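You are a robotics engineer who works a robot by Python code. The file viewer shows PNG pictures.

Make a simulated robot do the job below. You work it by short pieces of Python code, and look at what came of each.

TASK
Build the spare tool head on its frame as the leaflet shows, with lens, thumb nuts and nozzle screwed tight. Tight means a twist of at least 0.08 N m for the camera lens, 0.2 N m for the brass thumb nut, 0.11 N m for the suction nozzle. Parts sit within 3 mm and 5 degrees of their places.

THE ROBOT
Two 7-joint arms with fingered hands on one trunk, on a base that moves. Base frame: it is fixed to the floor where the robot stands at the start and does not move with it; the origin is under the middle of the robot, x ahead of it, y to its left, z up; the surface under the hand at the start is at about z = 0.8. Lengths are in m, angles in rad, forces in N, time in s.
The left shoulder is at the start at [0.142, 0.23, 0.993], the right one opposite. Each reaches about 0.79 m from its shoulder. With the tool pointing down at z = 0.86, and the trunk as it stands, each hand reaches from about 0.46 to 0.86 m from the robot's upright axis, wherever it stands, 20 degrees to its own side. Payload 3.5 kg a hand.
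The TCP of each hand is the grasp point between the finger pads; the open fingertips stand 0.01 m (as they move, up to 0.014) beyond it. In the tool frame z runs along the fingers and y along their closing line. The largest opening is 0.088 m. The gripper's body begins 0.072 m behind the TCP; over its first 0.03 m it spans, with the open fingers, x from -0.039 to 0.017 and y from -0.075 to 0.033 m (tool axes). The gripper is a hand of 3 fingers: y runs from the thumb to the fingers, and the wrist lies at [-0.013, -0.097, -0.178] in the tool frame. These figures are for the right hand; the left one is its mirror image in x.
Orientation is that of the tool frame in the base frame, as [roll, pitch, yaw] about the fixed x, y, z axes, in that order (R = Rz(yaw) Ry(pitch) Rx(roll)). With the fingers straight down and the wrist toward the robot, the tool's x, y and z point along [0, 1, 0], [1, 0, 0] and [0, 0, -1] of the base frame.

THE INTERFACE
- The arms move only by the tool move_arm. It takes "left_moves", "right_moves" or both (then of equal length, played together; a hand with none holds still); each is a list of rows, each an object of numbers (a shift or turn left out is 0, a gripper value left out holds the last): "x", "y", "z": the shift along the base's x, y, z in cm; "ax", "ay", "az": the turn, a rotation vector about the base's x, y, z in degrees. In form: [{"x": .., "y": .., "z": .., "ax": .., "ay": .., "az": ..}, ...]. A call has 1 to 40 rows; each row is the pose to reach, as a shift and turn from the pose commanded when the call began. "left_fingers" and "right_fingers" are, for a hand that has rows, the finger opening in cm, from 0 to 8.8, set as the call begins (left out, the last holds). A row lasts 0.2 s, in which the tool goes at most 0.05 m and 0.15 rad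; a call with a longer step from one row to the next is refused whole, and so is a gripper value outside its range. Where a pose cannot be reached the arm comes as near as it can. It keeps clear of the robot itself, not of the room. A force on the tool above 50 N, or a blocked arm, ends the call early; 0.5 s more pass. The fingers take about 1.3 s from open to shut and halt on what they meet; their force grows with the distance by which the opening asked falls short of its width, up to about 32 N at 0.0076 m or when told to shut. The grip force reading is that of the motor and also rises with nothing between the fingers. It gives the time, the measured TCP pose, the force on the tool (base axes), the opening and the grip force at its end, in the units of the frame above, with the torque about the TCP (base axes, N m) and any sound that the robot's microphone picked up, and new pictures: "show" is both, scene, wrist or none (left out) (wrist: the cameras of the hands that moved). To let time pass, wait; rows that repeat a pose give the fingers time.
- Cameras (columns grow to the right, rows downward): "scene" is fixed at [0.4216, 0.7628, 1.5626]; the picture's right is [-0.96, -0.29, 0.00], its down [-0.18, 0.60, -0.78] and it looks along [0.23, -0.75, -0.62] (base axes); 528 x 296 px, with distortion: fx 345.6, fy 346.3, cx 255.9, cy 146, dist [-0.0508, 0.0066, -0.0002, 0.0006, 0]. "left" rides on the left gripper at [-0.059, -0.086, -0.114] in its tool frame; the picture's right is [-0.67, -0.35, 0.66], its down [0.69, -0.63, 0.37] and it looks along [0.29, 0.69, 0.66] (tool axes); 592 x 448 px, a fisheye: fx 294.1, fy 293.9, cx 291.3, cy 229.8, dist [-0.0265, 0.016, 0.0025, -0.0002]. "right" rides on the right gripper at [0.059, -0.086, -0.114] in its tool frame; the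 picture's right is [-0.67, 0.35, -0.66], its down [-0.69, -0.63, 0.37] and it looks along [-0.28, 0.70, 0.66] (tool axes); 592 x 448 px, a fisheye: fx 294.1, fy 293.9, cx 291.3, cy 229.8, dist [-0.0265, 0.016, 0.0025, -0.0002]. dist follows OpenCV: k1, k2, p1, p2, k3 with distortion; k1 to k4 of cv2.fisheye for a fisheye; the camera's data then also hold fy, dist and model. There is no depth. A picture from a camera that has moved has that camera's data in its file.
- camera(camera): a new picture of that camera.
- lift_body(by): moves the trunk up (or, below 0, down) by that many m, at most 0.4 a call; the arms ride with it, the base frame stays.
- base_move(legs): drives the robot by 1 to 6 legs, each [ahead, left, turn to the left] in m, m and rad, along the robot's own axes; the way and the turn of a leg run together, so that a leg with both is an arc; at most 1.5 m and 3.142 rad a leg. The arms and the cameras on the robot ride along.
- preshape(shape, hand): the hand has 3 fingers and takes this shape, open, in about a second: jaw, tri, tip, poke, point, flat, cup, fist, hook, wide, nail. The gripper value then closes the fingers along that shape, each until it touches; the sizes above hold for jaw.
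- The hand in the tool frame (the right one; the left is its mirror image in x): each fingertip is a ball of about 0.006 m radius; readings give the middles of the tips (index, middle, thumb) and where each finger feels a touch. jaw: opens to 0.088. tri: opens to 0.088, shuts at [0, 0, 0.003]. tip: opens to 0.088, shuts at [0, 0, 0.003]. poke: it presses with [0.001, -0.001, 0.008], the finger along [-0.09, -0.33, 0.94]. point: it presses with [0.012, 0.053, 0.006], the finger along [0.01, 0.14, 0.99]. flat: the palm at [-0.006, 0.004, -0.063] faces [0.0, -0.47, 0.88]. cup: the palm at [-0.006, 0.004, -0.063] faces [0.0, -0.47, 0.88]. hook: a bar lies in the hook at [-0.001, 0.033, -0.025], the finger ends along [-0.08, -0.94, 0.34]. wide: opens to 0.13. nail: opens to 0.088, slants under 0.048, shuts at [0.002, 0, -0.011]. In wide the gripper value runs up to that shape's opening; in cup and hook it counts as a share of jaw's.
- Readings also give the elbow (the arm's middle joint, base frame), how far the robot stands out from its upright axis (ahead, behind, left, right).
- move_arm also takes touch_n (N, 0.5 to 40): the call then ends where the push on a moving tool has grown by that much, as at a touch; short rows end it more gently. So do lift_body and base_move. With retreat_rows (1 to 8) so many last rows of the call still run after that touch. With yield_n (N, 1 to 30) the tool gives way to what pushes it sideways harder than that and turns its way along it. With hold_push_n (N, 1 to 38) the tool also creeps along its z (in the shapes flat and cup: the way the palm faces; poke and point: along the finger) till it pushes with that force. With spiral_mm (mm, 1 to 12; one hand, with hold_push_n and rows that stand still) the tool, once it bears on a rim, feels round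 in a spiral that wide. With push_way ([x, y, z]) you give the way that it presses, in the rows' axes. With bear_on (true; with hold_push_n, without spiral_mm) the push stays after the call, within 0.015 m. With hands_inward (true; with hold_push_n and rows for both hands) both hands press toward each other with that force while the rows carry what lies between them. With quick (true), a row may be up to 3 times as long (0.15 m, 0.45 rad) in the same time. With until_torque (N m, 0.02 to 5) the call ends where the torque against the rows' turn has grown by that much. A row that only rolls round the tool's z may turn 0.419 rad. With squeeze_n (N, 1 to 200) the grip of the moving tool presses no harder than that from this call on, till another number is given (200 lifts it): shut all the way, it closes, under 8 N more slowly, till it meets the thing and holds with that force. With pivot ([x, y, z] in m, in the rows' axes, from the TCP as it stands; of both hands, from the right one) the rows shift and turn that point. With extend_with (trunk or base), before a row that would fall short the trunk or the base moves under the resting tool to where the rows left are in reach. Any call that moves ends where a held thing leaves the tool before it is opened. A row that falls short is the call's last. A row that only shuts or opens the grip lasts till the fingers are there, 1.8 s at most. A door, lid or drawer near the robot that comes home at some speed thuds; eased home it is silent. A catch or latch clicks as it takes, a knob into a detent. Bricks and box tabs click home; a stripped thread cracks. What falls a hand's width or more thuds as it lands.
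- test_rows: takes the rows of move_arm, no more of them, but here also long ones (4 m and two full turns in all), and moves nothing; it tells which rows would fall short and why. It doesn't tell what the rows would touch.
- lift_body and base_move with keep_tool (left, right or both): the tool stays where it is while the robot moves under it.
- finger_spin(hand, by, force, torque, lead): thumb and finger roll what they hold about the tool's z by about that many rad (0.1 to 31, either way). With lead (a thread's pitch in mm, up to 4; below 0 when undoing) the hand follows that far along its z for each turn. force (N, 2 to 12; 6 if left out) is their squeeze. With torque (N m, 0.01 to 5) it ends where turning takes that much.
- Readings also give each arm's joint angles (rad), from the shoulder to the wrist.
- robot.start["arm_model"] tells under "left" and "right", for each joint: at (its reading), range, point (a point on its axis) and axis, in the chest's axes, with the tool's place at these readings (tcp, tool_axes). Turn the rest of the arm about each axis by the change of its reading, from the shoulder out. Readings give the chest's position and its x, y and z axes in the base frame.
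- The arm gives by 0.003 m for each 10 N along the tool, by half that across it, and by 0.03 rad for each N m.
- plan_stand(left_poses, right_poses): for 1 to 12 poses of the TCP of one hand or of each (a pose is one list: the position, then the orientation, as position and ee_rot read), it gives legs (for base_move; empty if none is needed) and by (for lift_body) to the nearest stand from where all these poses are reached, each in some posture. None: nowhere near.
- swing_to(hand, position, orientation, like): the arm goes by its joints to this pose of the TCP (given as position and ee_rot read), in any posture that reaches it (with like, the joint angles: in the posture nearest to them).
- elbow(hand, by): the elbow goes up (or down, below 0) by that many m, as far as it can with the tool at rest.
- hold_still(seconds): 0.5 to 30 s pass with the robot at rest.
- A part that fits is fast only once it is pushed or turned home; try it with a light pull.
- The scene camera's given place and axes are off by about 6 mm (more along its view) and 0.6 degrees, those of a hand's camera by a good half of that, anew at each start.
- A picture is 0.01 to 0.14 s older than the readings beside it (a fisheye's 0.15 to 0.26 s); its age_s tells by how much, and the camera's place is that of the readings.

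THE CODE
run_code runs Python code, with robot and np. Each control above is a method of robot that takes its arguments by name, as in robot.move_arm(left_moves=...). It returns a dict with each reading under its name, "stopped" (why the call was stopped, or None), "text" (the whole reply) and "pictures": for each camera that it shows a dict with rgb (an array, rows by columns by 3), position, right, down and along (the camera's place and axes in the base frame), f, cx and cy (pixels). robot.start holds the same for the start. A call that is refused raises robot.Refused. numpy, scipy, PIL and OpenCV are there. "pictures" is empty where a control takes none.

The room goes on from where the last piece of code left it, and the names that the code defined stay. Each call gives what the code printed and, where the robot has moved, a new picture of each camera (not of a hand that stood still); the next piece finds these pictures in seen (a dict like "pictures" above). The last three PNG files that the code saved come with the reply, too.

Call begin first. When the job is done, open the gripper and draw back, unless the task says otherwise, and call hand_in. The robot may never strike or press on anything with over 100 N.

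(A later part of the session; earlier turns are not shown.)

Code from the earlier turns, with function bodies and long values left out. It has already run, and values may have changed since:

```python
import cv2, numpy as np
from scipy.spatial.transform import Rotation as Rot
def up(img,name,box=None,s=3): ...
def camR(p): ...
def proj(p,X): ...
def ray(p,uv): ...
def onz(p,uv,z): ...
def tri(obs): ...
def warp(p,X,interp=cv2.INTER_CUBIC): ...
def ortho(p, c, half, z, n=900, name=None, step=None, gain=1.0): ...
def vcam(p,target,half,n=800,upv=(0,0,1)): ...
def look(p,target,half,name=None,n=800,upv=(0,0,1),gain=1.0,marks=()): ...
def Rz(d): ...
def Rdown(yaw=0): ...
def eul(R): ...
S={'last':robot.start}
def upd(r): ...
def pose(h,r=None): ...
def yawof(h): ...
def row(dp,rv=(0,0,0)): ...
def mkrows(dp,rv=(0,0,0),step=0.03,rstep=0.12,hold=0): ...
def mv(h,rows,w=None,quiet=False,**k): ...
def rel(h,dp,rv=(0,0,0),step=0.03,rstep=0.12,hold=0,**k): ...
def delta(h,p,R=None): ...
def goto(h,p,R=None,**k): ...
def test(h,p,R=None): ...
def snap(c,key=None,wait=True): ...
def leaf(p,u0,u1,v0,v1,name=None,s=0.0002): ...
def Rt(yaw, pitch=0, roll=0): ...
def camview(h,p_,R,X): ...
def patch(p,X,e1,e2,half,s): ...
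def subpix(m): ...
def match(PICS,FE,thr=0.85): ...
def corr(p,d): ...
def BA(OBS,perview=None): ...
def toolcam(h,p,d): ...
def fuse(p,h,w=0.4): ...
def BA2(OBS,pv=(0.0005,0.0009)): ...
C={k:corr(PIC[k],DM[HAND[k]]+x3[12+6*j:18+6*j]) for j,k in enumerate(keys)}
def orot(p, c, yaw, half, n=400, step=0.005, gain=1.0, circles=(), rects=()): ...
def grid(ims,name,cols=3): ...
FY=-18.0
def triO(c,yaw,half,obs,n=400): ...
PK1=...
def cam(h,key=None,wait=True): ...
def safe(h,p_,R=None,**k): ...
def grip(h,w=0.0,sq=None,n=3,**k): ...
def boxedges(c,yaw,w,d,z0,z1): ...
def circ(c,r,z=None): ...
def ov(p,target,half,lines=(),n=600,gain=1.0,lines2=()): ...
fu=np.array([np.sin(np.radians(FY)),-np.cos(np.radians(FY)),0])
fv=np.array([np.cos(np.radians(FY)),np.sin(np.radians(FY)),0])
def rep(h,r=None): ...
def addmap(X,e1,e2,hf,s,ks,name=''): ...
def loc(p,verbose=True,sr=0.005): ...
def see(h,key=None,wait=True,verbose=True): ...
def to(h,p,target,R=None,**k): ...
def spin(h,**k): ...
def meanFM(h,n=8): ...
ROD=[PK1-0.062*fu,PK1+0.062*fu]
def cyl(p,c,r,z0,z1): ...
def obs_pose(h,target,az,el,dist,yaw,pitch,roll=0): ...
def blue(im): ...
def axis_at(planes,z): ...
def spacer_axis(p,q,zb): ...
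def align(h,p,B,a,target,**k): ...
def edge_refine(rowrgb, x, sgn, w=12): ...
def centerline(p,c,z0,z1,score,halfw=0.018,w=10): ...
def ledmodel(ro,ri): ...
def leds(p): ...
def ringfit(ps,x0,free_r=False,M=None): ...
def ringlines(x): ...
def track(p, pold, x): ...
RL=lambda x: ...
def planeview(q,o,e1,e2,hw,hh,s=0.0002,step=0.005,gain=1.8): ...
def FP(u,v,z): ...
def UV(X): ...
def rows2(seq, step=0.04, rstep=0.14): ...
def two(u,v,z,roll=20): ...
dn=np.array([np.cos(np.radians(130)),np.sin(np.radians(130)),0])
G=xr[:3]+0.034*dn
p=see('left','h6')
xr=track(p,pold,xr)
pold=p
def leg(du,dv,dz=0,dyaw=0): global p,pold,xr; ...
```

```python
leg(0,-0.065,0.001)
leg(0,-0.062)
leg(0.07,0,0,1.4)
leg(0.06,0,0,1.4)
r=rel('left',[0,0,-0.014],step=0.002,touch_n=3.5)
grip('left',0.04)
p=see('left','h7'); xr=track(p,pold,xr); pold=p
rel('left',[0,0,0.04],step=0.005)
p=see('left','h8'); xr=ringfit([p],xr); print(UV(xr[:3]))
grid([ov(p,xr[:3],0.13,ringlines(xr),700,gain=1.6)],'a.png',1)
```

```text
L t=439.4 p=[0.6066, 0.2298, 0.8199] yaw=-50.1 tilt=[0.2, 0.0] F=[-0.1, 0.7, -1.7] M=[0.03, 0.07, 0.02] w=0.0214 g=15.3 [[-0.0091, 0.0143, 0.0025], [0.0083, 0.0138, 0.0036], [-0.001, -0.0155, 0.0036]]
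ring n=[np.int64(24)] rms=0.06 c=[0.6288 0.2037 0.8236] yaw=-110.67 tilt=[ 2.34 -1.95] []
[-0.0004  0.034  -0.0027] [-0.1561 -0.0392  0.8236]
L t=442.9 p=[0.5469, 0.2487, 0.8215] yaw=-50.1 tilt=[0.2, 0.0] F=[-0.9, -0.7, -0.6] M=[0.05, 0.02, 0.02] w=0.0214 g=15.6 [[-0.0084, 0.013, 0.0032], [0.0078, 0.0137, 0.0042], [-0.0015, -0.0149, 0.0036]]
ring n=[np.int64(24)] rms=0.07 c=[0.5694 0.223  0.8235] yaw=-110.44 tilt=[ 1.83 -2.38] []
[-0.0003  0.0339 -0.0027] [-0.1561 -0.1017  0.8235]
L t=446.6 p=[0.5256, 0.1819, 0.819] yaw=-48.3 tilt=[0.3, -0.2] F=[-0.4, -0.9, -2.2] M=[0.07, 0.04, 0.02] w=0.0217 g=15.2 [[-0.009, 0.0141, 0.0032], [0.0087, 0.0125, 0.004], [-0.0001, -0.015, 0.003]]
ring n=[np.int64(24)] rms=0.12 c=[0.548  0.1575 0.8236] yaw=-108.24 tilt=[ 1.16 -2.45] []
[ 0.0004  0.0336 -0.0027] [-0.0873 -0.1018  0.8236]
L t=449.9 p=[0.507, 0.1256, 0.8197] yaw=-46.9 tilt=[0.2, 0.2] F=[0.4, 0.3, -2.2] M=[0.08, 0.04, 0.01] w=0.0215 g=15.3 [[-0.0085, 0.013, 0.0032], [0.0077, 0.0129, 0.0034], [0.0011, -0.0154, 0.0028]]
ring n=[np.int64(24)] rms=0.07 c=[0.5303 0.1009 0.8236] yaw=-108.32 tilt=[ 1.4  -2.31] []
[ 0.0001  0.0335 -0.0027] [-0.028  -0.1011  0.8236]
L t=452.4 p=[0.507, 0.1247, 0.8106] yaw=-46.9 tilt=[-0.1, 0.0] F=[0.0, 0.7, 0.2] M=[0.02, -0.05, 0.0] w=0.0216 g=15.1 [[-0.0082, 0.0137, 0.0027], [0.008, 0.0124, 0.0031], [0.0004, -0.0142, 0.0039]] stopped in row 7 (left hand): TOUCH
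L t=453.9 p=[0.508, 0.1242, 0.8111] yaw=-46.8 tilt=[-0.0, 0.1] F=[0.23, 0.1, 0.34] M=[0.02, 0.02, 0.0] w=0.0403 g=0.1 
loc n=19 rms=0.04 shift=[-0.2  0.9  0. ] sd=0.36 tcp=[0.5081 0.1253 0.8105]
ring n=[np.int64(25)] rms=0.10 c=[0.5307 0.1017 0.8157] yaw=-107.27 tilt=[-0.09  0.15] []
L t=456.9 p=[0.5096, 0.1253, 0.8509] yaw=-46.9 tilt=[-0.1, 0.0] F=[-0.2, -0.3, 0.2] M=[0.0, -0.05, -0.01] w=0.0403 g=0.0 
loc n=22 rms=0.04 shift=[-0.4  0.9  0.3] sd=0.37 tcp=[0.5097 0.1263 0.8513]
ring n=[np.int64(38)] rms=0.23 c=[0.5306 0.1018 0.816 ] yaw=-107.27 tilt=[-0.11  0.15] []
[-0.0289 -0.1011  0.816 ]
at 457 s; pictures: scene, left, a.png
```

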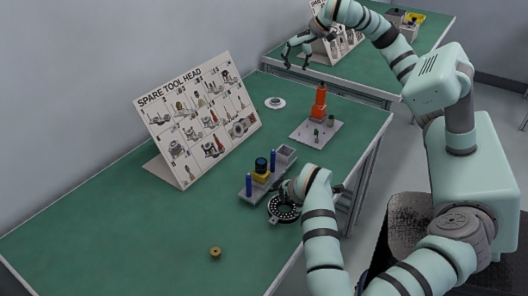

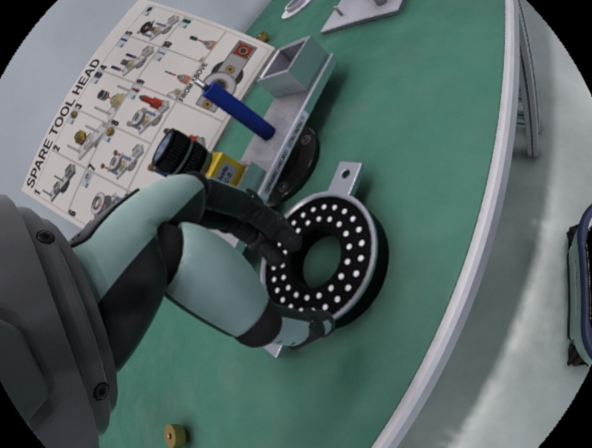

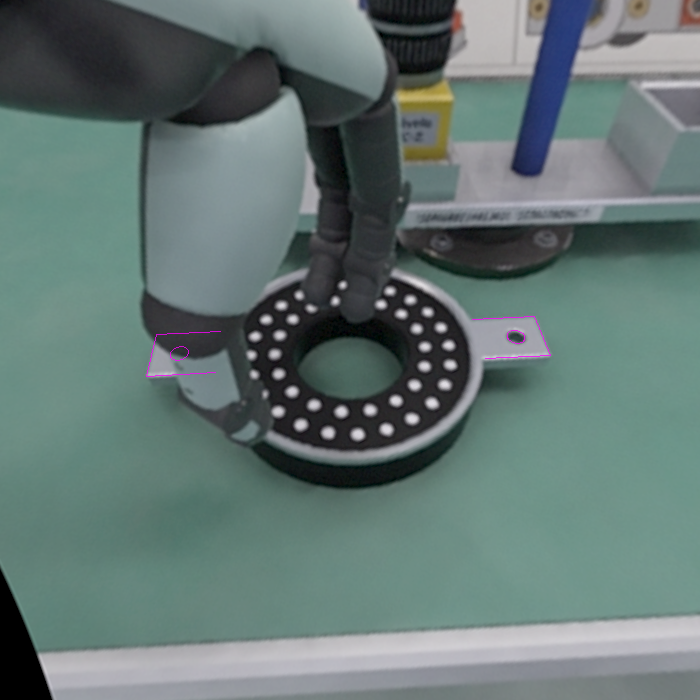

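```python
def mv2(k,wl=None,wr=None,**kw):
    if wl is not None: kw['left_fingers']=wl*100
    if wr is not None: kw['right_fingers']=wr*100
    r=upd(robot.move_arm(**k,**kw)); rep('left'); rep('right'); return r
def rel2(dl,dr,rl=(0,0,0),rr=(0,0,0),step=0.005,hold=0,**kw):
    n=int(max(1,np.ceil(max(np.linalg.norm(dl),np.linalg.norm(dr))/step-1e-9)))
    f=[(i+1)/n for i in range(n)]+[1]*hold
    return mv2(dict(left_moves=[row(np.array(dl)*s,np.array(rl)*s) for s in f],right_moves=[row(np.array(dr)*s,np.array(rr)*s) for s in f]),**kw)
ROLL=22
rel('left',[0,0,0.07],step=0.02)
u0,v0=UV(xr[:3])[:2]
safe('left',FP(u0-0.075,v0,0.93),Rt(FY,0,-ROLL))
upd(robot.preshape(shape='tip',hand='left')); upd(robot.preshape(shape='tip',hand='right'))
k=rows2([((FP(u0-0.075,v0,0.93),Rt(FY,0,-ROLL)),(FP(u0+0.11,v0,0.99),Rt(FY,0,ROLL))),two(u0,v0,0.86,ROLL)],step=0.025,rstep=0.1)
t=robot.test_rows(**k)['text']; print(t[:300])
assert t.startswith('every row')
mv2(k,0.038,0.038)
pl=see('left','i0l'); pr=see('right','i0r',wait=False)
xr=ringfit([pl,pr],xr)
grid([ov(x,xr[:3],0.1,ringlines(xr),600,gain=1.4) for x in (pl,pr)],'a.png',2)
```

```text
L t=458.6 p=[0.5092, 0.1263, 0.9208] yaw=-46.8 tilt=[-0.0, 0.1] F=[0.0, 0.0, 0.6] M=[0.04, 0.01, 0.01] w=0.0403 g=0.0 
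L t=460.4 p=[0.5542, 0.1729, 0.9306] yaw=-18.1 tilt=[-20.7, 6.8] F=[-0.3, -0.1, -0.7] M=[0.0, 0.0, -0.01] w=0.0403 g=0.0 
every row is in reach
left fingertips at the last pose, as now bent (base frame): [[0.595, 0.145, 0.859], [0.554, 0.183, 0.894], [0.502, 0.176, 0.86]]
right fingertips at the last pose, as now bent (base frame): [[0.558, 0.029, 0.859], [0.5, 0.023, 0.891], [0.463, 0.058, 0.859]]
L t=466.2 p=[0.5509, 0.1622, 0.86] yaw=-18.2 tilt=[-21.2, 6.9] F=[0.6, 0.2, -0.9] M=[-0.04, 0.0, -0.02] w=0.0382 g=0.0 
R t=466.2 p=[0.5092, 0.0438, 0.8607] yaw=-18.2 tilt=[20.7, -6.6] F=[0.5, -0.1, -0.3] M=[0.0, -0.03, -0.03] w=0.0385 g=0.0 
loc n=14 rms=0.05 shift=[-0.  -0.5  0.6] sd=0.37 tcp=[0.55   0.1609 0.8606]
loc n=24 rms=0.05 shift=[-0.2 -1.   0.3] sd=0.32 tcp=[0.5095 0.0426 0.8612]
ring n=[np.int64(42), np.int64(42)] rms=0.26 c=[0.5311 0.101  0.8153] yaw=-107.20 tilt=[-0.51  0.12] []
at 467 s; pictures: scene, right, left, a.png
```

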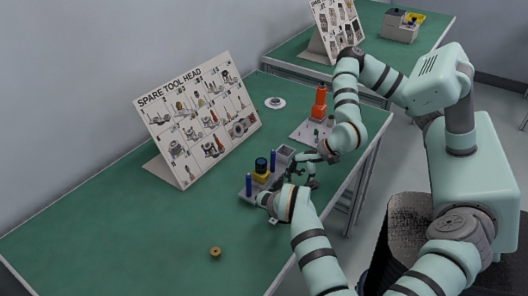

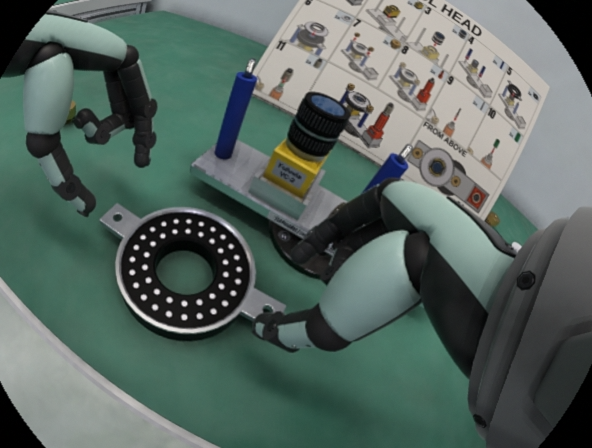

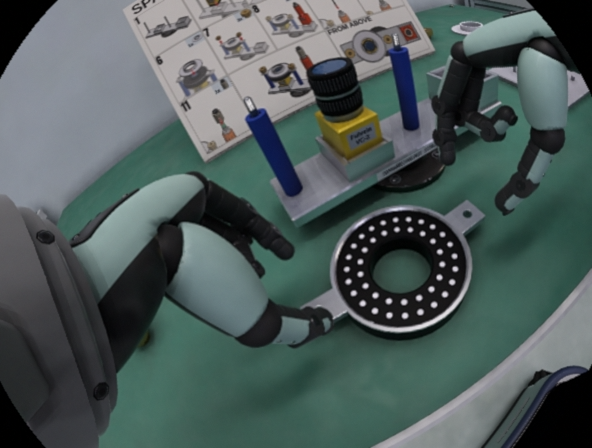

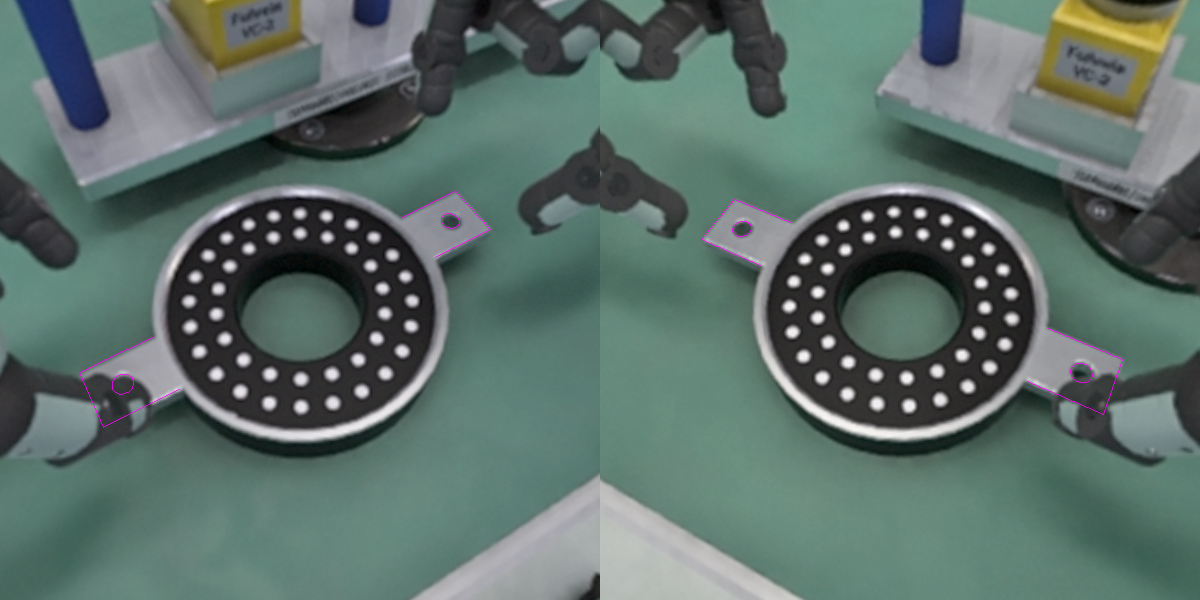

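```python
def tabpt(x,h,r=0.0615,dz=-0.0005):
    return x[:3]+Rot.from_rotvec(x[3:6]).apply([r if h=='right' else -r,0,dz])
def taberr(p,h):
    x=ringfit([p],xr); return tabpt(x,h)-(p['tcp']+p['R']@np.array([0,-0.0007,0.003]))
dl=taberr(pl,'left'); dr=taberr(pr,'right')
rel2(dl+[0,0,0.008],dr+[0,0,0.008],step=0.005,touch_n=4)
for it in range(2):
    pl=see('left','i1l',verbose=False); pr=see('right','i1r',wait=False,verbose=False)
    dl=taberr(pl,'left'); dr=taberr(pr,'right'); print(np.round(dl,4),np.round(dr,4))
    rel2(dl,dr,step=0.002,touch_n=4)
pl=see('left','i1l',verbose=False); pr=see('right','i1r',wait=False,verbose=False)
dl=taberr(pl,'left'); dr=taberr(pr,'right'); print(np.round(dl,4),np.round(dr,4))
grid([ov(x,tabpt(xr,h),0.04,ringlines(xr),600,gain=1.4) for x,h in ((pr,'left'),(pl,'right'))],'a.png',2)
```

```text
ring n=[np.int64(42)] rms=0.04 c=[0.5305 0.1016 0.8163] yaw=-107.19 tilt=[-0.14 -0.01] []
ring n=[np.int64(42)] rms=0.04 c=[0.531  0.1008 0.8159] yaw=-107.16 tilt=[-0.16 -0.04] []
L t=468.8 p=[0.55, 0.1612, 0.8282] yaw=-18.2 tilt=[-21.2, 6.9] F=[0.3, -0.2, -0.4] M=[0.02, 0.02, -0.01] w=0.0382 g=0.0 
R t=468.8 p=[0.5134, 0.0414, 0.8238] yaw=-18.2 tilt=[20.8, -6.6] F=[0.5, -0.3, -0.7] M=[-0.01, 0.01, 0.01] w=0.0385 g=0.0 
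ring n=[np.int64(42)] rms=0.04 c=[0.5307 0.1011 0.8161] yaw=-107.14 tilt=[-0.12 -0.02] []
ring n=[np.int64(42)] rms=0.04 c=[0.531  0.101  0.8162] yaw=-107.19 tilt=[-0.09 -0.05] []
[-0.0004 -0.0009 -0.0094] [-0.0011  0.0009 -0.0059]
L t=471.4 p=[0.5493, 0.1617, 0.8167] yaw=-18.3 tilt=[-21.1, 6.9] F=[0.6, 0.2, 0.6] M=[-0.05, -0.02, -0.03] w=0.0382 g=0.0 
R t=471.4 p=[0.513, 0.0416, 0.8199] yaw=-18.2 tilt=[20.8, -6.6] F=[-0.2, 0.0, 0.4] M=[-0.01, 0.02, 0.01] w=0.0385 g=0.2 
ring n=[np.int64(42)] rms=0.03 c=[0.5306 0.1012 0.8162] yaw=-107.14 tilt=[-0.11 -0.03] []
ring n=[np.int64(42)] rms=0.04 c=[0.5308 0.1008 0.8163] yaw=-107.17 tilt=[-0.07 -0.03] []
[0.0007 0.0003 0.0005] [-0.0005 -0.0002 -0.0012]
L t=472.7 p=[0.5488, 0.1605, 0.8184] yaw=-18.3 tilt=[-21.1, 6.9] F=[0.4, -0.8, 0.0] M=[0.03, -0.01, -0.01] w=0.0382 g=0.1 
R t=472.7 p=[0.5132, 0.0416, 0.8176] yaw=-18.2 tilt=[20.8, -6.6] F=[-0.1, 0.3, -0.7] M=[0.01, 0.0, 0.02] w=0.0385 g=0.0 
ring n=[np.int64(42)] rms=0.04 c=[0.5306 0.1012 0.816 ] yaw=-107.14 tilt=[-0.15 -0.02] []
ring n=[np.int64(42)] rms=0.04 c=[0.5311 0.101  0.8161] yaw=-107.20 tilt=[-0.11 -0.01] []
[ 0.0002  0.0002 -0.0001] [ 0.     -0.0001  0.0001]
at 473 s; pictures: scene, right, left, a.png
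```

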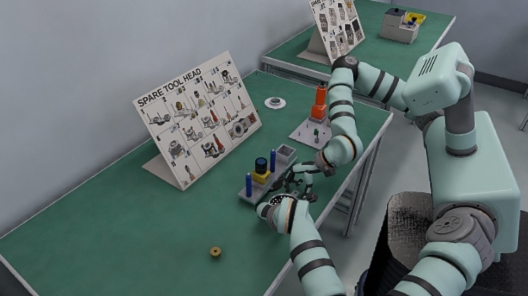

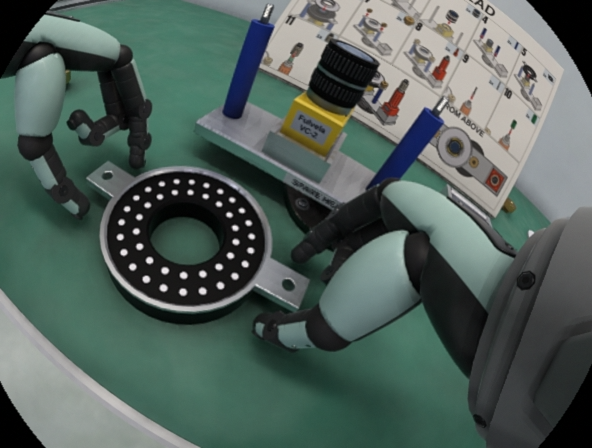

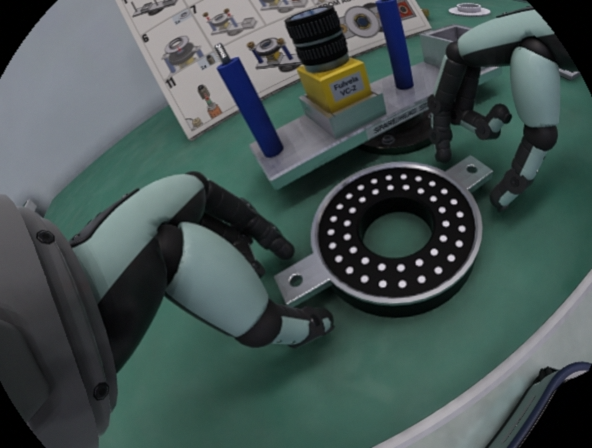

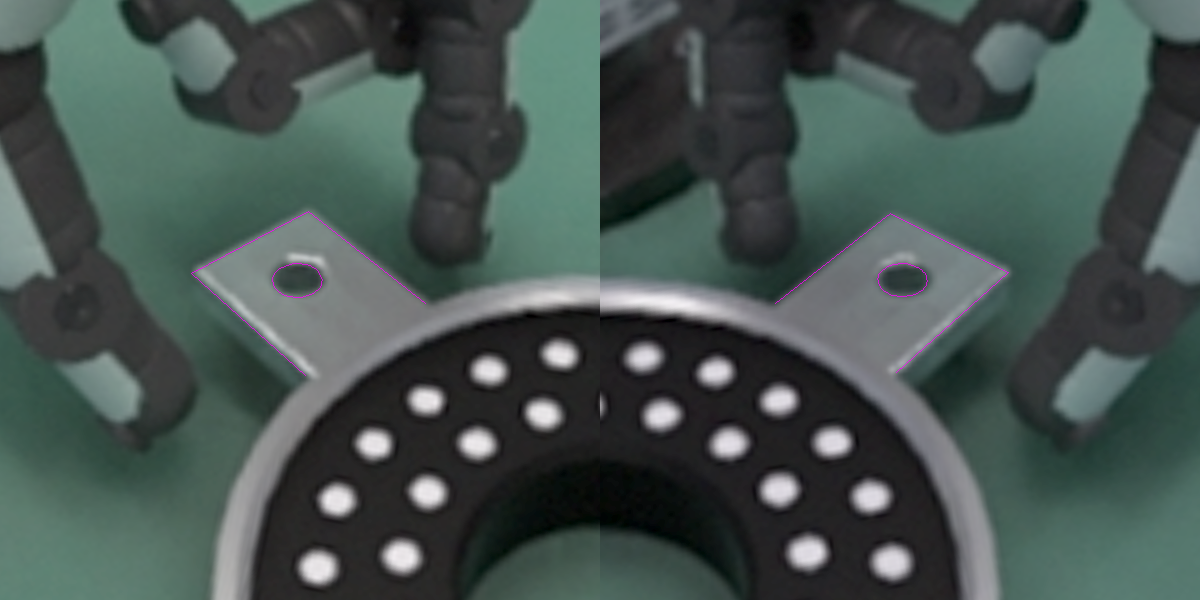

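```python
Z3=np.zeros(3)
def ringnow(dp=Z3):
    global pl,pr,xr
    pl=see('left','il',verbose=False); pr=see('right','ir',wait=False,verbose=False)
    x0=xr.copy(); x0[:3]+=dp
    out=[]
    for p_,h in ((pl,'left'),(pr,'right')):
        x=ringfit([p_],x0); out.append(x); print('     ',h,'tab in tool',np.round(p_['R'].T@(tabpt(x,h)-p_['tcp'])*1000,1))
    xr=np.mean(out,0); return out
rel2(Z3,Z3,hold=4,wl=0,wr=0,squeeze_n=8)
ringnow()
d=np.array([0,0,0.006]); rel2(d,d,step=0.002,hold=1); ringnow(d)
d=0.04*fu; rel2(d,d,step=0.008,hold=1); ringnow(d)
d=-0.011*fu; rel2(d,d,step=0.008,hold=1); ringnow(d)
grid([ov(x,xr[:3],0.1,ringlines(xr),600,gain=1.4) for x in (pl,pr)],'a.png',2)
```

```text
L t=475.9 p=[0.5489, 0.1605, 0.8182] yaw=-18.3 tilt=[-21.1, 6.9] F=[0.04, 0.05, -0.18] M=[0.04, -0.04, 0.0] w=0.0170 g=8.4 [[-0.0004, 0.009, 0.0024], None, [-0.0008, -0.0103, 0.0025]]
R t=475.9 p=[0.5133, 0.0416, 0.8174] yaw=-18.3 tilt=[20.8, -6.7] F=[-0.15, -0.15, 0.04] M=[0.0, -0.01, 0.03] w=0.0162 g=7.9 [[0.0011, 0.0111, 0.003], None, [-0.0004, -0.0089, 0.0016]]
ring n=[np.int64(42)] rms=0.04 c=[0.5313 0.101  0.816 ] yaw=-105.99 tilt=[-0.11  0.01] []
      left tab in tool [ 0.1 -1.2  2.8]
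ring n=[np.int64(42)] rms=0.04 c=[0.5318 0.1008 0.816 ] yaw=-106.01 tilt=[-0.14  0.  ] []
      right tab in tool [0.1 1.3 2.8]
L t=478.1 p=[0.5493, 0.1604, 0.824] yaw=-18.3 tilt=[-21.1, 6.9] F=[-0.4, 0.8, -1.9] M=[0.0, -0.01, 0.02] w=0.0170 g=8.7 [[-0.0007, 0.0089, 0.0031], None, [-0.0016, -0.0108, 0.0022]]
R t=478.1 p=[0.5136, 0.0406, 0.8238] yaw=-18.2 tilt=[20.7, -6.6] F=[-0.4, -0.8, -1.5] M=[0.03, 0.02, 0.0] w=0.0162 g=7.8 [[0.0006, 0.0104, 0.0029], None, [-0.0001, -0.009, 0.0025]]
ring n=[np.int64(42)] rms=0.04 c=[0.5317 0.1004 0.8222] yaw=-106.28 tilt=[ 1.65 -0.68] []
      left tab in tool [ 0.1 -0.8  2.8]
ring n=[np.int64(42)] rms=0.04 c=[0.5321 0.1    0.8218] yaw=-106.28 tilt=[ 1.62 -0.68] []
      right tab in tool [-0.1  1.6  2.9]
L t=480.2 p=[0.5367, 0.1226, 0.8247] yaw=-18.3 tilt=[-21.1, 6.9] F=[-1.0, -0.6, -1.4] M=[0.0, -0.02, 0.0] w=0.0171 g=8.5 [[-0.0006, 0.0097, 0.0032], None, [-0.0011, -0.011, 0.0028]]
R t=480.2 p=[0.5003, 0.0028, 0.8242] yaw=-18.2 tilt=[20.8, -6.6] F=[-0.2, 1.0, -1.3] M=[-0.02, 0.04, 0.0] w=0.0164 g=8.4 [[0.0009, 0.0094, 0.0034], None, [0.0009, -0.0098, 0.0021]]
ring n=[np.int64(42)] rms=0.03 c=[0.5185 0.0629 0.8222] yaw=-106.79 tilt=[ 1.24 -0.39] []
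      left tab in tool [-0.2 -0.9  3.2]
ring n=[np.int64(42)] rms=0.03 c=[0.5192 0.0625 0.8222] yaw=-106.82 tilt=[ 1.29 -0.39] []
      right tab in tool [0.4 0.9 2.9]
L t=481.4 p=[0.5416, 0.1331, 0.824] yaw=-18.3 tilt=[-21.1, 6.9] F=[-0.1, -1.3, -0.7] M=[-0.02, -0.02, 0.03] w=0.0151 g=8.3 [[0.0, 0.009, 0.0039], None, [-0.001, -0.0111, 0.0027]]
R t=481.4 p=[0.5037, 0.0148, 0.8229] yaw=-18.2 tilt=[20.7, -6.5] F=[0.0, 1.4, -0.8] M=[0.03, 0.0, -0.01] w=0.0163 g=7.8 [[-0.0004, 0.0106, 0.0025], None, [-0.0003, -0.0105, 0.002]]
ring n=[np.int64(42)] rms=0.04 c=[0.5224 0.073  0.8219] yaw=-107.07 tilt=[0.57 0.04] []
      left tab in tool [-0.1 -0.9  3.4]
ring n=[np.int64(42)] rms=0.03 c=[0.5229 0.0726 0.822 ] yaw=-107.06 tilt=[ 0.61 -0.02] []
      right tab in tool [0.1 0.8 3. ]
at 482 s; pictures: scene, right, left, a.png
```

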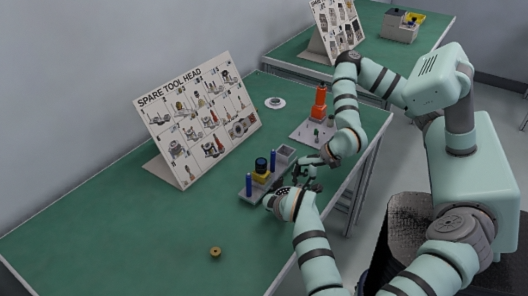

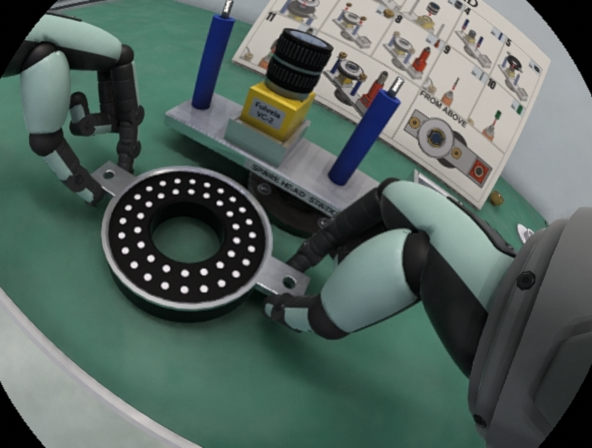

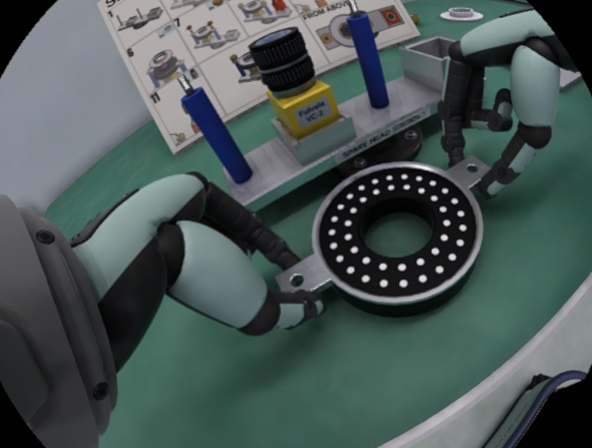

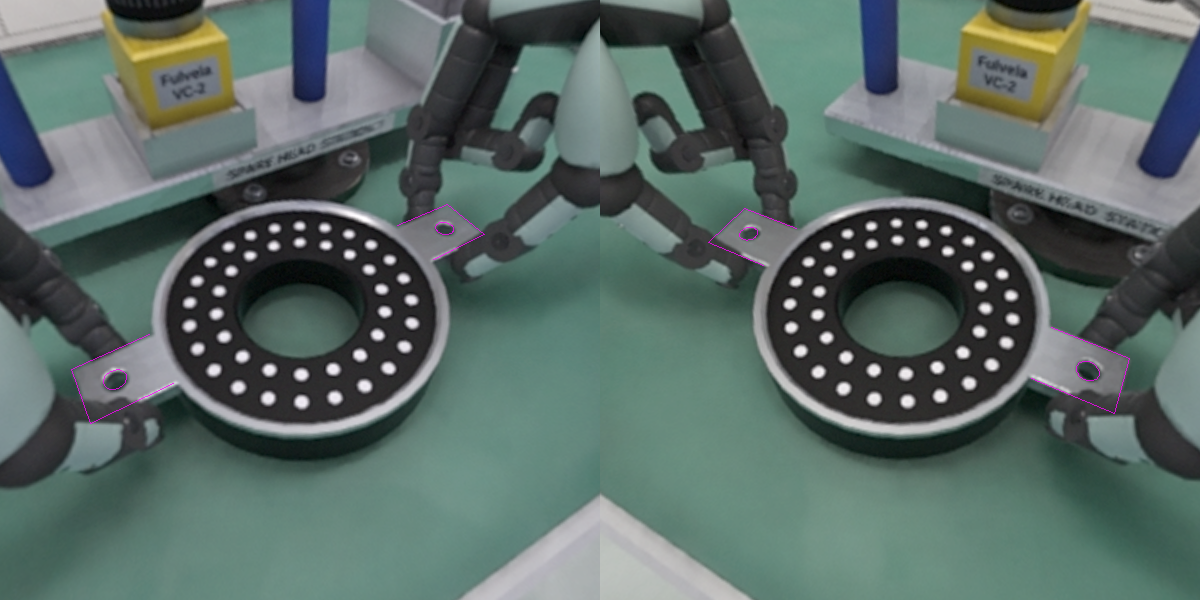

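```python
def stage(d,step=0.008):
    r=rel2(d,d,step=step,hold=1); out=ringnow(d)
    for p_,h,x in zip((pl,pr),('left','right'),out):
        e=p_['R'].T@(tabpt(x,h)-p_['tcp'])*1000
        if r['stopped'] or abs(e[2]-3)>1.5 or abs(e[0])>2.5 or r[h+'_gripper_width']<0.0135: raise Exception('check the grip')
    return out
for dz in (0.04,0.04,0.043): stage(np.array([0,0,dz]))
stage(0.05*fv)
d=PK1-xr[:3]; d[2]=0
out=stage(d)
print([UV(tabpt(xr,h,0.062)) for h in ('left','right')])
grid([ov(x,xr[:3],0.1,ringlines(xr),600,gain=1.4,lines2=RL(x)) for x in (pl,pr)],'a.png',2)
```

```text
L t=483.4 p=[0.5411, 0.1334, 0.8645] yaw=-18.3 tilt=[-21.1, 6.9] F=[0.2, -0.3, -1.1] M=[0.01, -0.04, 0.03] w=0.0151 g=7.9 [[-0.0007, 0.0094, 0.0029], None, [-0.0014, -0.0108, 0.0024]]
R t=483.4 p=[0.5049, 0.0134, 0.8641] yaw=-18.2 tilt=[20.8, -6.6] F=[-0.6, 0.6, -0.4] M=[-0.02, 0.02, 0.01] w=0.0163 g=7.6 [[-0.0001, 0.0103, 0.0027], None, [0.0002, -0.0095, 0.0016]]
ring n=[np.int64(42)] rms=0.04 c=[0.5225 0.0733 0.8622] yaw=-106.45 tilt=[ 0.36 -0.28] []
      left tab in tool [ 0.1 -0.9  3.3]
ring n=[np.int64(42)] rms=0.04 c=[0.523  0.0728 0.862 ] yaw=-106.44 tilt=[ 0.36 -0.29] []
      right tab in tool [-0.2  0.8  2.9]
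L t=485.3 p=[0.5408, 0.1334, 0.9052] yaw=-18.3 tilt=[-21.1, 6.9] F=[-0.4, -0.7, -0.9] M=[0.01, -0.01, -0.01] w=0.0151 g=7.8 [[-0.0013, 0.0095, 0.0031], None, [0.0001, -0.0114, 0.0029]]
R t=485.3 p=[0.503, 0.0131, 0.9036] yaw=-18.2 tilt=[20.8, -6.6] F=[-0.4, 1.5, -0.9] M=[-0.02, 0.0, 0.0] w=0.0163 g=7.8 [[0.0, 0.0092, 0.0035], None, [0.0003, -0.0097, 0.0017]]
ring n=[np.int64(42)] rms=0.04 c=[0.5222 0.0728 0.9025] yaw=-107.14 tilt=[ 0.48 -0.29] []
      left tab in tool [-0.2 -0.9  3.4]
ring n=[np.int64(42)] rms=0.04 c=[0.5226 0.0721 0.9023] yaw=-107.13 tilt=[ 0.48 -0.24] []
      right tab in tool [0.1 0.7 3. ]
L t=487.3 p=[0.5404, 0.1332, 0.9472] yaw=-18.3 tilt=[-21.1, 6.9] F=[-0.2, -0.1, -0.8] M=[-0.03, -0.02, -0.01] w=0.0151 g=7.7 [[-0.0013, 0.0088, 0.0033], None, [-0.0011, -0.0107, 0.0015]]
R t=487.3 p=[0.5046, 0.013, 0.9464] yaw=-18.2 tilt=[20.8, -6.6] F=[0.2, 0.1, -0.6] M=[0.02, 0.0, 0.02] w=0.0163 g=7.9 [[0.0002, 0.0098, 0.0024], None, [-0.0003, -0.0104, 0.0018]]
ring n=[np.int64(42)] rms=0.04 c=[0.522  0.0733 0.9438] yaw=-106.44 tilt=[ 0.23 -0.61] []
      left tab in tool [ 0.1 -0.9  3.3]
ring n=[np.int64(42)] rms=0.04 c=[0.5224 0.0723 0.9433] yaw=-106.38 tilt=[ 0.18 -0.6 ] []
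      right tab in tool [-0.3  0.8  2.9]
L t=489.6 p=[0.5889, 0.1185, 0.9471] yaw=-18.3 tilt=[-21.1, 6.9] F=[-0.5, -0.8, -0.7] M=[0.02, -0.03, 0.01] w=0.0151 g=7.8 [[-0.0016, 0.0095, 0.0031], None, [-0.001, -0.0103, 0.002]]
R t=489.6 p=[0.5529, -0.0018, 0.9468] yaw=-18.1 tilt=[20.8, -7.0] F=[0.0, 0.8, -1.1] M=[0.0, 0.0, 0.03] w=0.0163 g=8.0 [[-0.0004, 0.0099, 0.0028], None, [-0.0003, -0.0097, 0.0021]]
ring n=[np.int64(42)] rms=0.04 c=[0.5705 0.0585 0.9439] yaw=-106.44 tilt=[ 0.39 -0.09] []
      left tab in tool [-0.2 -0.9  3.5]
ring n=[np.int64(42)] rms=0.04 c=[0.5708 0.0579 0.944 ] yaw=-106.43 tilt=[ 0.4  -0.13] []
      right tab in tool [0.  0.7 3.1]
L t=492.0 p=[0.6353, 0.1022, 0.9486] yaw=-18.3 tilt=[-21.1, 6.9] F=[0.8, 0.2, -2.0] M=[-0.01, 0.0, 0.02] w=0.0153 g=7.6 [[0.0001, 0.0083, 0.0033], None, [-0.0002, -0.0108, 0.0029]]
R t=492.0 p=[0.5988, -0.0166, 0.9472] yaw=-18.1 tilt=[20.8, -6.8] F=[0.7, 0.4, -1.3] M=[0.0, 0.02, 0.0] w=0.0163 g=8.4 [[-0.0004, 0.0101, 0.0028], None, [-0.0002, -0.0102, 0.0026]]
ring n=[np.int64(42)] rms=0.04 c=[0.617  0.0426 0.9447] yaw=-106.19 tilt=[ 0.21 -0.41] []
      left tab in tool [ 0.4 -0.9  3.3]
ring n=[np.int64(42)] rms=0.04 c=[0.6172 0.0416 0.9443] yaw=-106.11 tilt=[ 0.07 -0.41] []
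      right tab in tool [-0.5  0.8  3. ]
[array([-0.0608, -0.0024,  0.9444]), array([0.0632, 0.0016, 0.9436])]
at 493 s; pictures: scene, right, left, a.png
```

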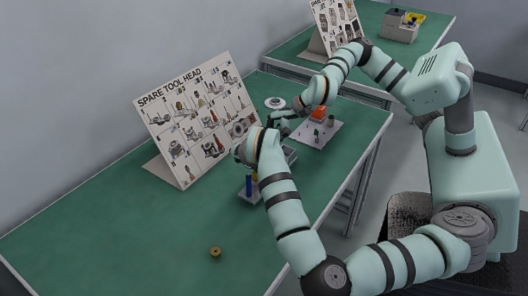

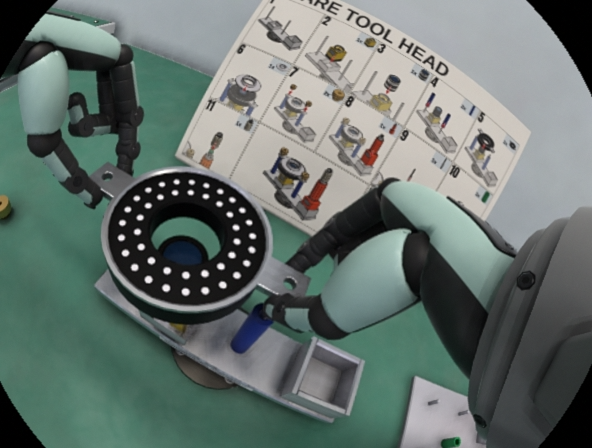

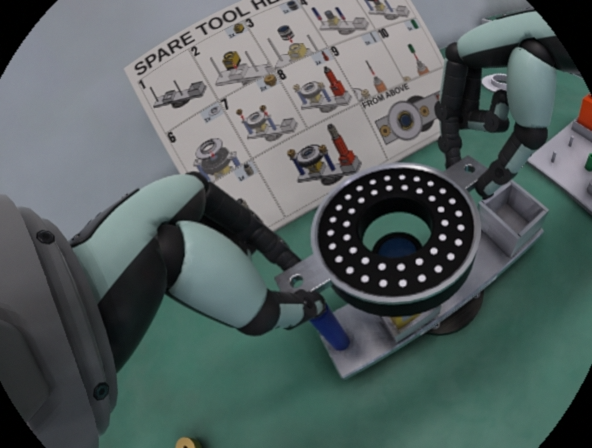

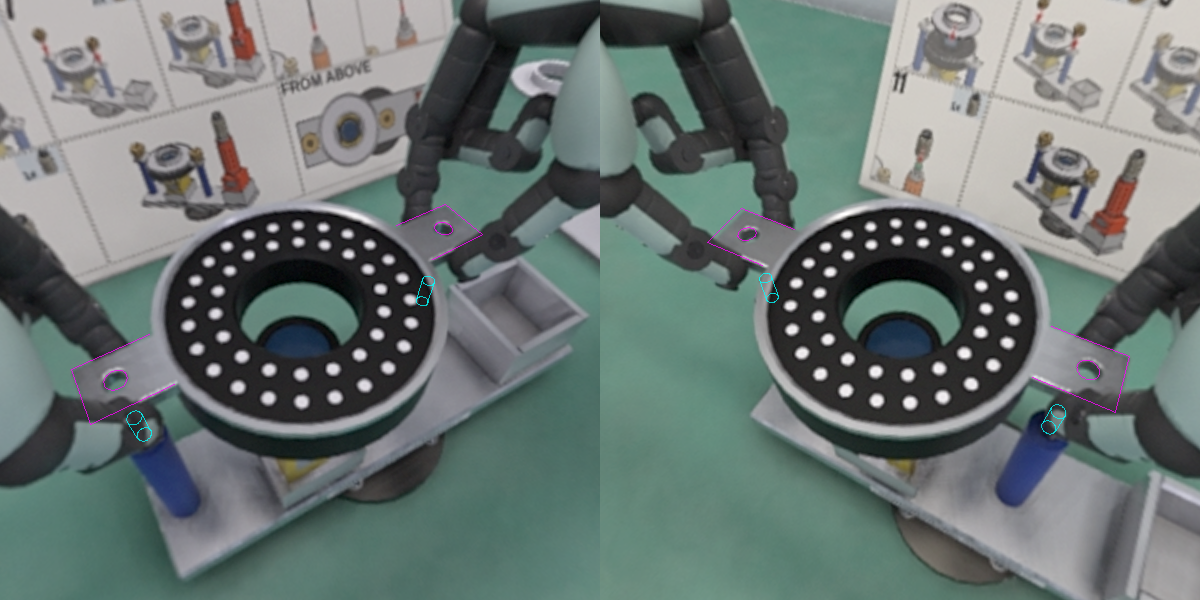

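```python
def servo(z):
    e=[ROD[i]-tabpt(xr,h,0.062) for i,h in enumerate(('left','right'))]
    du=0.5*(e[0]+e[1])@fu
    d=[du*fu+(x@fv)*fv+[0,0,z-tabpt(xr,h,0.062,0)[2]] for x,h in zip(e,('left','right'))]
    r=rel2(d[0],d[1],step=0.003,hold=1,touch_n=3); ringnow(0.5*(d[0]+d[1])); print([UV(tabpt(xr,h,0.062)) for h in ('left','right')])
servo(0.935)
servo(0.9245)
SL=lambda x:cyl(x,ROD[0],0.0075,0.831,0.906)+cyl(x,ROD[1],0.0075,0.831,0.906)+RL(x)
grid([ov(x,ROD[i]-[0,0,0.015],0.04,ringlines(o),600,gain=1.4,lines2=SL(x)) for x,i,o in ((pl,0,ringfit([pl],xr)),(pr,1,ringfit([pr],xr)))],'a.png',2)
```

```text
L t=494.0 p=[0.6383, 0.1027, 0.9366] yaw=-18.3 tilt=[-21.1, 6.9] F=[0.3, 0.8, -1.2] M=[-0.01, 0.0, 0.03] w=0.0153 g=8.3 [[-0.0004, 0.0086, 0.0019], None, [-0.0002, -0.011, 0.003]]
R t=494.0 p=[0.5985, -0.0154, 0.9386] yaw=-18.1 tilt=[20.8, -7.0] F=[0.8, 0.9, -1.4] M=[-0.02, -0.01, -0.03] w=0.0163 g=7.6 [[-0.0003, 0.0102, 0.0027], None, [-0.0003, -0.0101, 0.0023]]
ring n=[np.int64(42)] rms=0.04 c=[0.6175 0.0435 0.9354] yaw=-108.30 tilt=[0.54 0.63] []
      left tab in tool [ 0.5 -0.8  3.5]
ring n=[np.int64(42)] rms=0.04 c=[0.618  0.0429 0.9348] yaw=-108.30 tilt=[0.46 0.61] []
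      right tab in tool [-0.3  0.8  3. ]
[array([-6.210e-02,  2.000e-04,  9.338e-01]), array([ 6.190e-02, -4.000e-04,  9.354e-01])]
L t=495.8 p=[0.6385, 0.1018, 0.9277] yaw=-18.3 tilt=[-21.1, 6.9] F=[-0.4, -0.6, -2.6] M=[-0.01, 0.0, 0.0] w=0.0173 g=8.4 [[-0.0001, 0.0092, 0.0034], None, [0.0009, -0.0093, 0.0019]]
R t=495.8 p=[0.5984, -0.0153, 0.9255] yaw=-18.1 tilt=[20.8, -6.8] F=[-0.5, 0.0, -0.7] M=[-0.01, -0.03, 0.0] w=0.0164 g=7.5 [[0.0005, 0.0099, 0.0029], None, [0.0002, -0.01, 0.0034]]
ring n=[np.int64(42)] rms=0.04 c=[0.6183 0.0436 0.9248] yaw=-108.58 tilt=[ 1.01 -1.15] []
      left tab in tool [ 0.4 -0.1  3.1]
ring n=[np.int64(42)] rms=0.04 c=[0.6187 0.043  0.9244] yaw=-108.57 tilt=[ 0.99 -1.17] []
      right tab in tool [0.1 0.4 3.1]
[array([-0.0624,  0.0012,  0.9249]), array([ 6.160e-02, -1.000e-04,  9.233e-01])]
ring n=[np.int64(42)] rms=0.04 c=[0.6183 0.0436 0.9248] yaw=-108.58 tilt=[ 1.01 -1.15] []
ring n=[np.int64(42)] rms=0.04 c=[0.6187 0.043  0.9244] yaw=-108.57 tilt=[ 0.99 -1.17] []
at 496 s; pictures: scene, right, left, a.png
```

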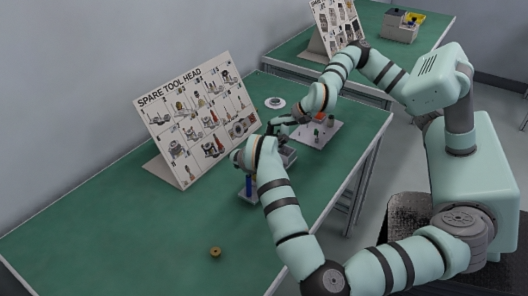

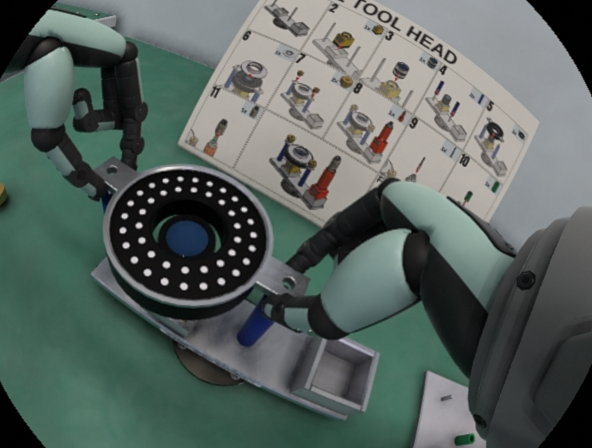

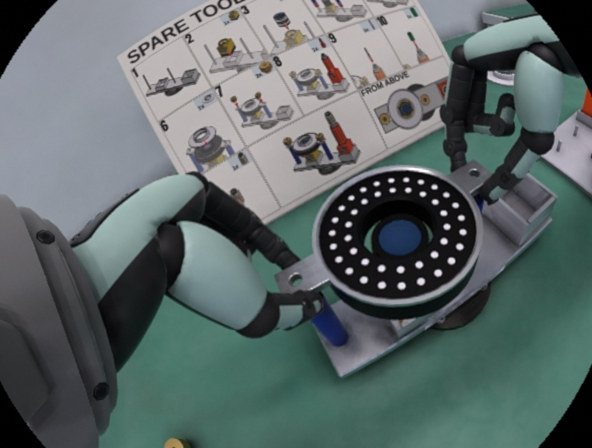

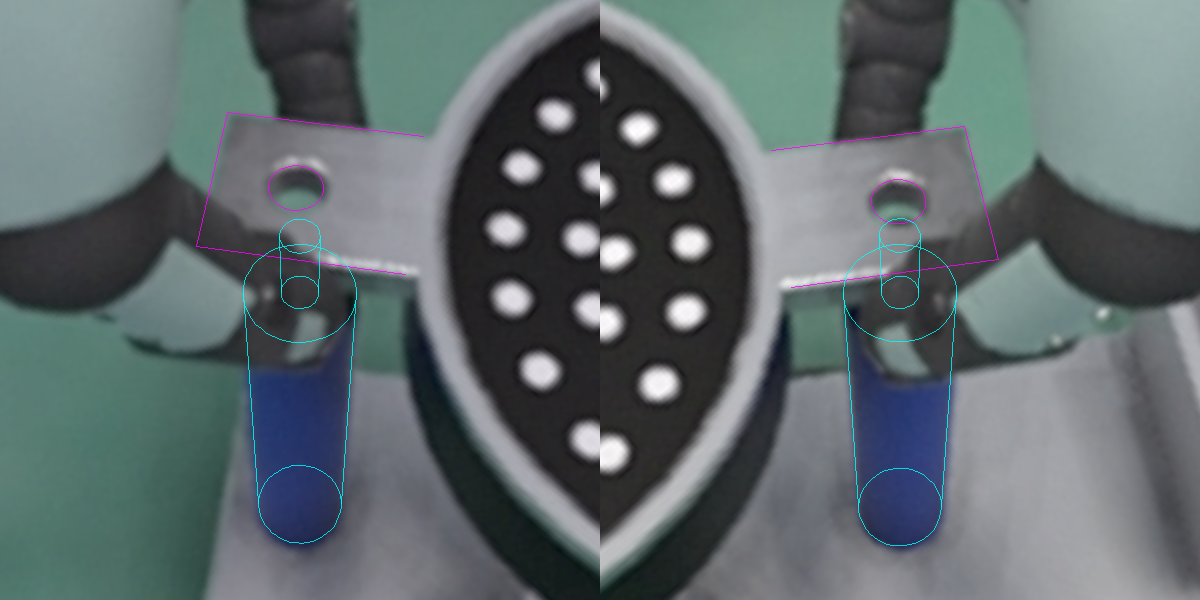

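```python
rel2(0.0003*fu-0.0009*fv+[0,0,-0.002],0.0003*fu+[0,0,-0.0007],hold=1); ringnow(np.array([0,0,-0.0013])); print([UV(tabpt(xr,h,0.062)) for h in ('left','right')])
d=np.array([0,0,-0.008]); r=rel2(d,d,step=0.001,touch_n=2.5)
z=0.5*(pose('left')[0][2]+pose('right')[0][2])-0.0027
ringnow(np.array([0,0,z-xr[2]])); print([UV(tabpt(xr,h,0.062)) for h in ('left','right')])
grid([ov(x,ROD[i]-[0,0,0.005],0.04,[],600,gain=1.4) for x,i in ((pl,0),(pr,1))],'a.png',2)
```

```text
L t=496.9 p=[0.6376, 0.1019, 0.925] yaw=-18.3 tilt=[-21.1, 6.9] F=[0.0, -0.9, -1.4] M=[0.0, -0.03, -0.02] w=0.0173 g=8.2 [[0.0002, 0.0103, 0.003], None, [0.0, -0.0101, 0.0024]]
R t=496.9 p=[0.5984, -0.0152, 0.9257] yaw=-18.1 tilt=[20.8, -6.8] F=[0.1, 1.0, -1.0] M=[0.04, 0.03, -0.01] w=0.0169 g=7.6 [[-0.0001, 0.0097, 0.0035], None, [-0.0002, -0.0093, 0.0029]]
ring n=[np.int64(42)] rms=0.04 c=[0.6173 0.044  0.9232] yaw=-107.73 tilt=[1.37 0.06] []
      left tab in tool [ 0.2 -0.1  3.1]
ring n=[np.int64(42)] rms=0.04 c=[0.6178 0.0435 0.9231] yaw=-107.75 tilt=[1.4  0.09] []
      right tab in tool [0.3 0.4 3.1]
[array([-6.250e-02, -8.000e-04,  9.221e-01]), array([ 6.150e-02, -2.000e-04,  9.232e-01])]
L t=499.4 p=[0.6379, 0.1027, 0.9183] yaw=-18.3 tilt=[-21.1, 6.9] F=[0.1, -0.2, -1.3] M=[-0.01, 0.0, -0.02] w=0.0165 g=8.4 [[0.0004, 0.0094, 0.0029], None, [-0.0005, -0.0108, 0.0016]]
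R t=499.4 p=[0.5979, -0.0157, 0.9179] yaw=-18.1 tilt=[20.8, -6.8] F=[0.5, 1.4, -1.5] M=[-0.01, 0.0, 0.02] w=0.0169 g=7.9 [[0.0007, 0.0098, 0.0032], None, [-0.0004, -0.0101, 0.0014]]
ring n=[np.int64(42)] rms=0.04 c=[0.6169 0.0436 0.9157] yaw=-107.95 tilt=[0.68 0.28] []
      left tab in tool [ 0.3 -0.8  3.3]
ring n=[np.int64(42)] rms=0.04 c=[0.6174 0.043  0.9153] yaw=-107.98 tilt=[0.67 0.33] []
      right tab in tool [-0.   0.4  3. ]
[array([-6.200e-02, -7.000e-04,  9.145e-01]), array([ 6.200e-02, -7.000e-04,  9.155e-01])]
at 500 s; pictures: scene, right, left, a.png
```

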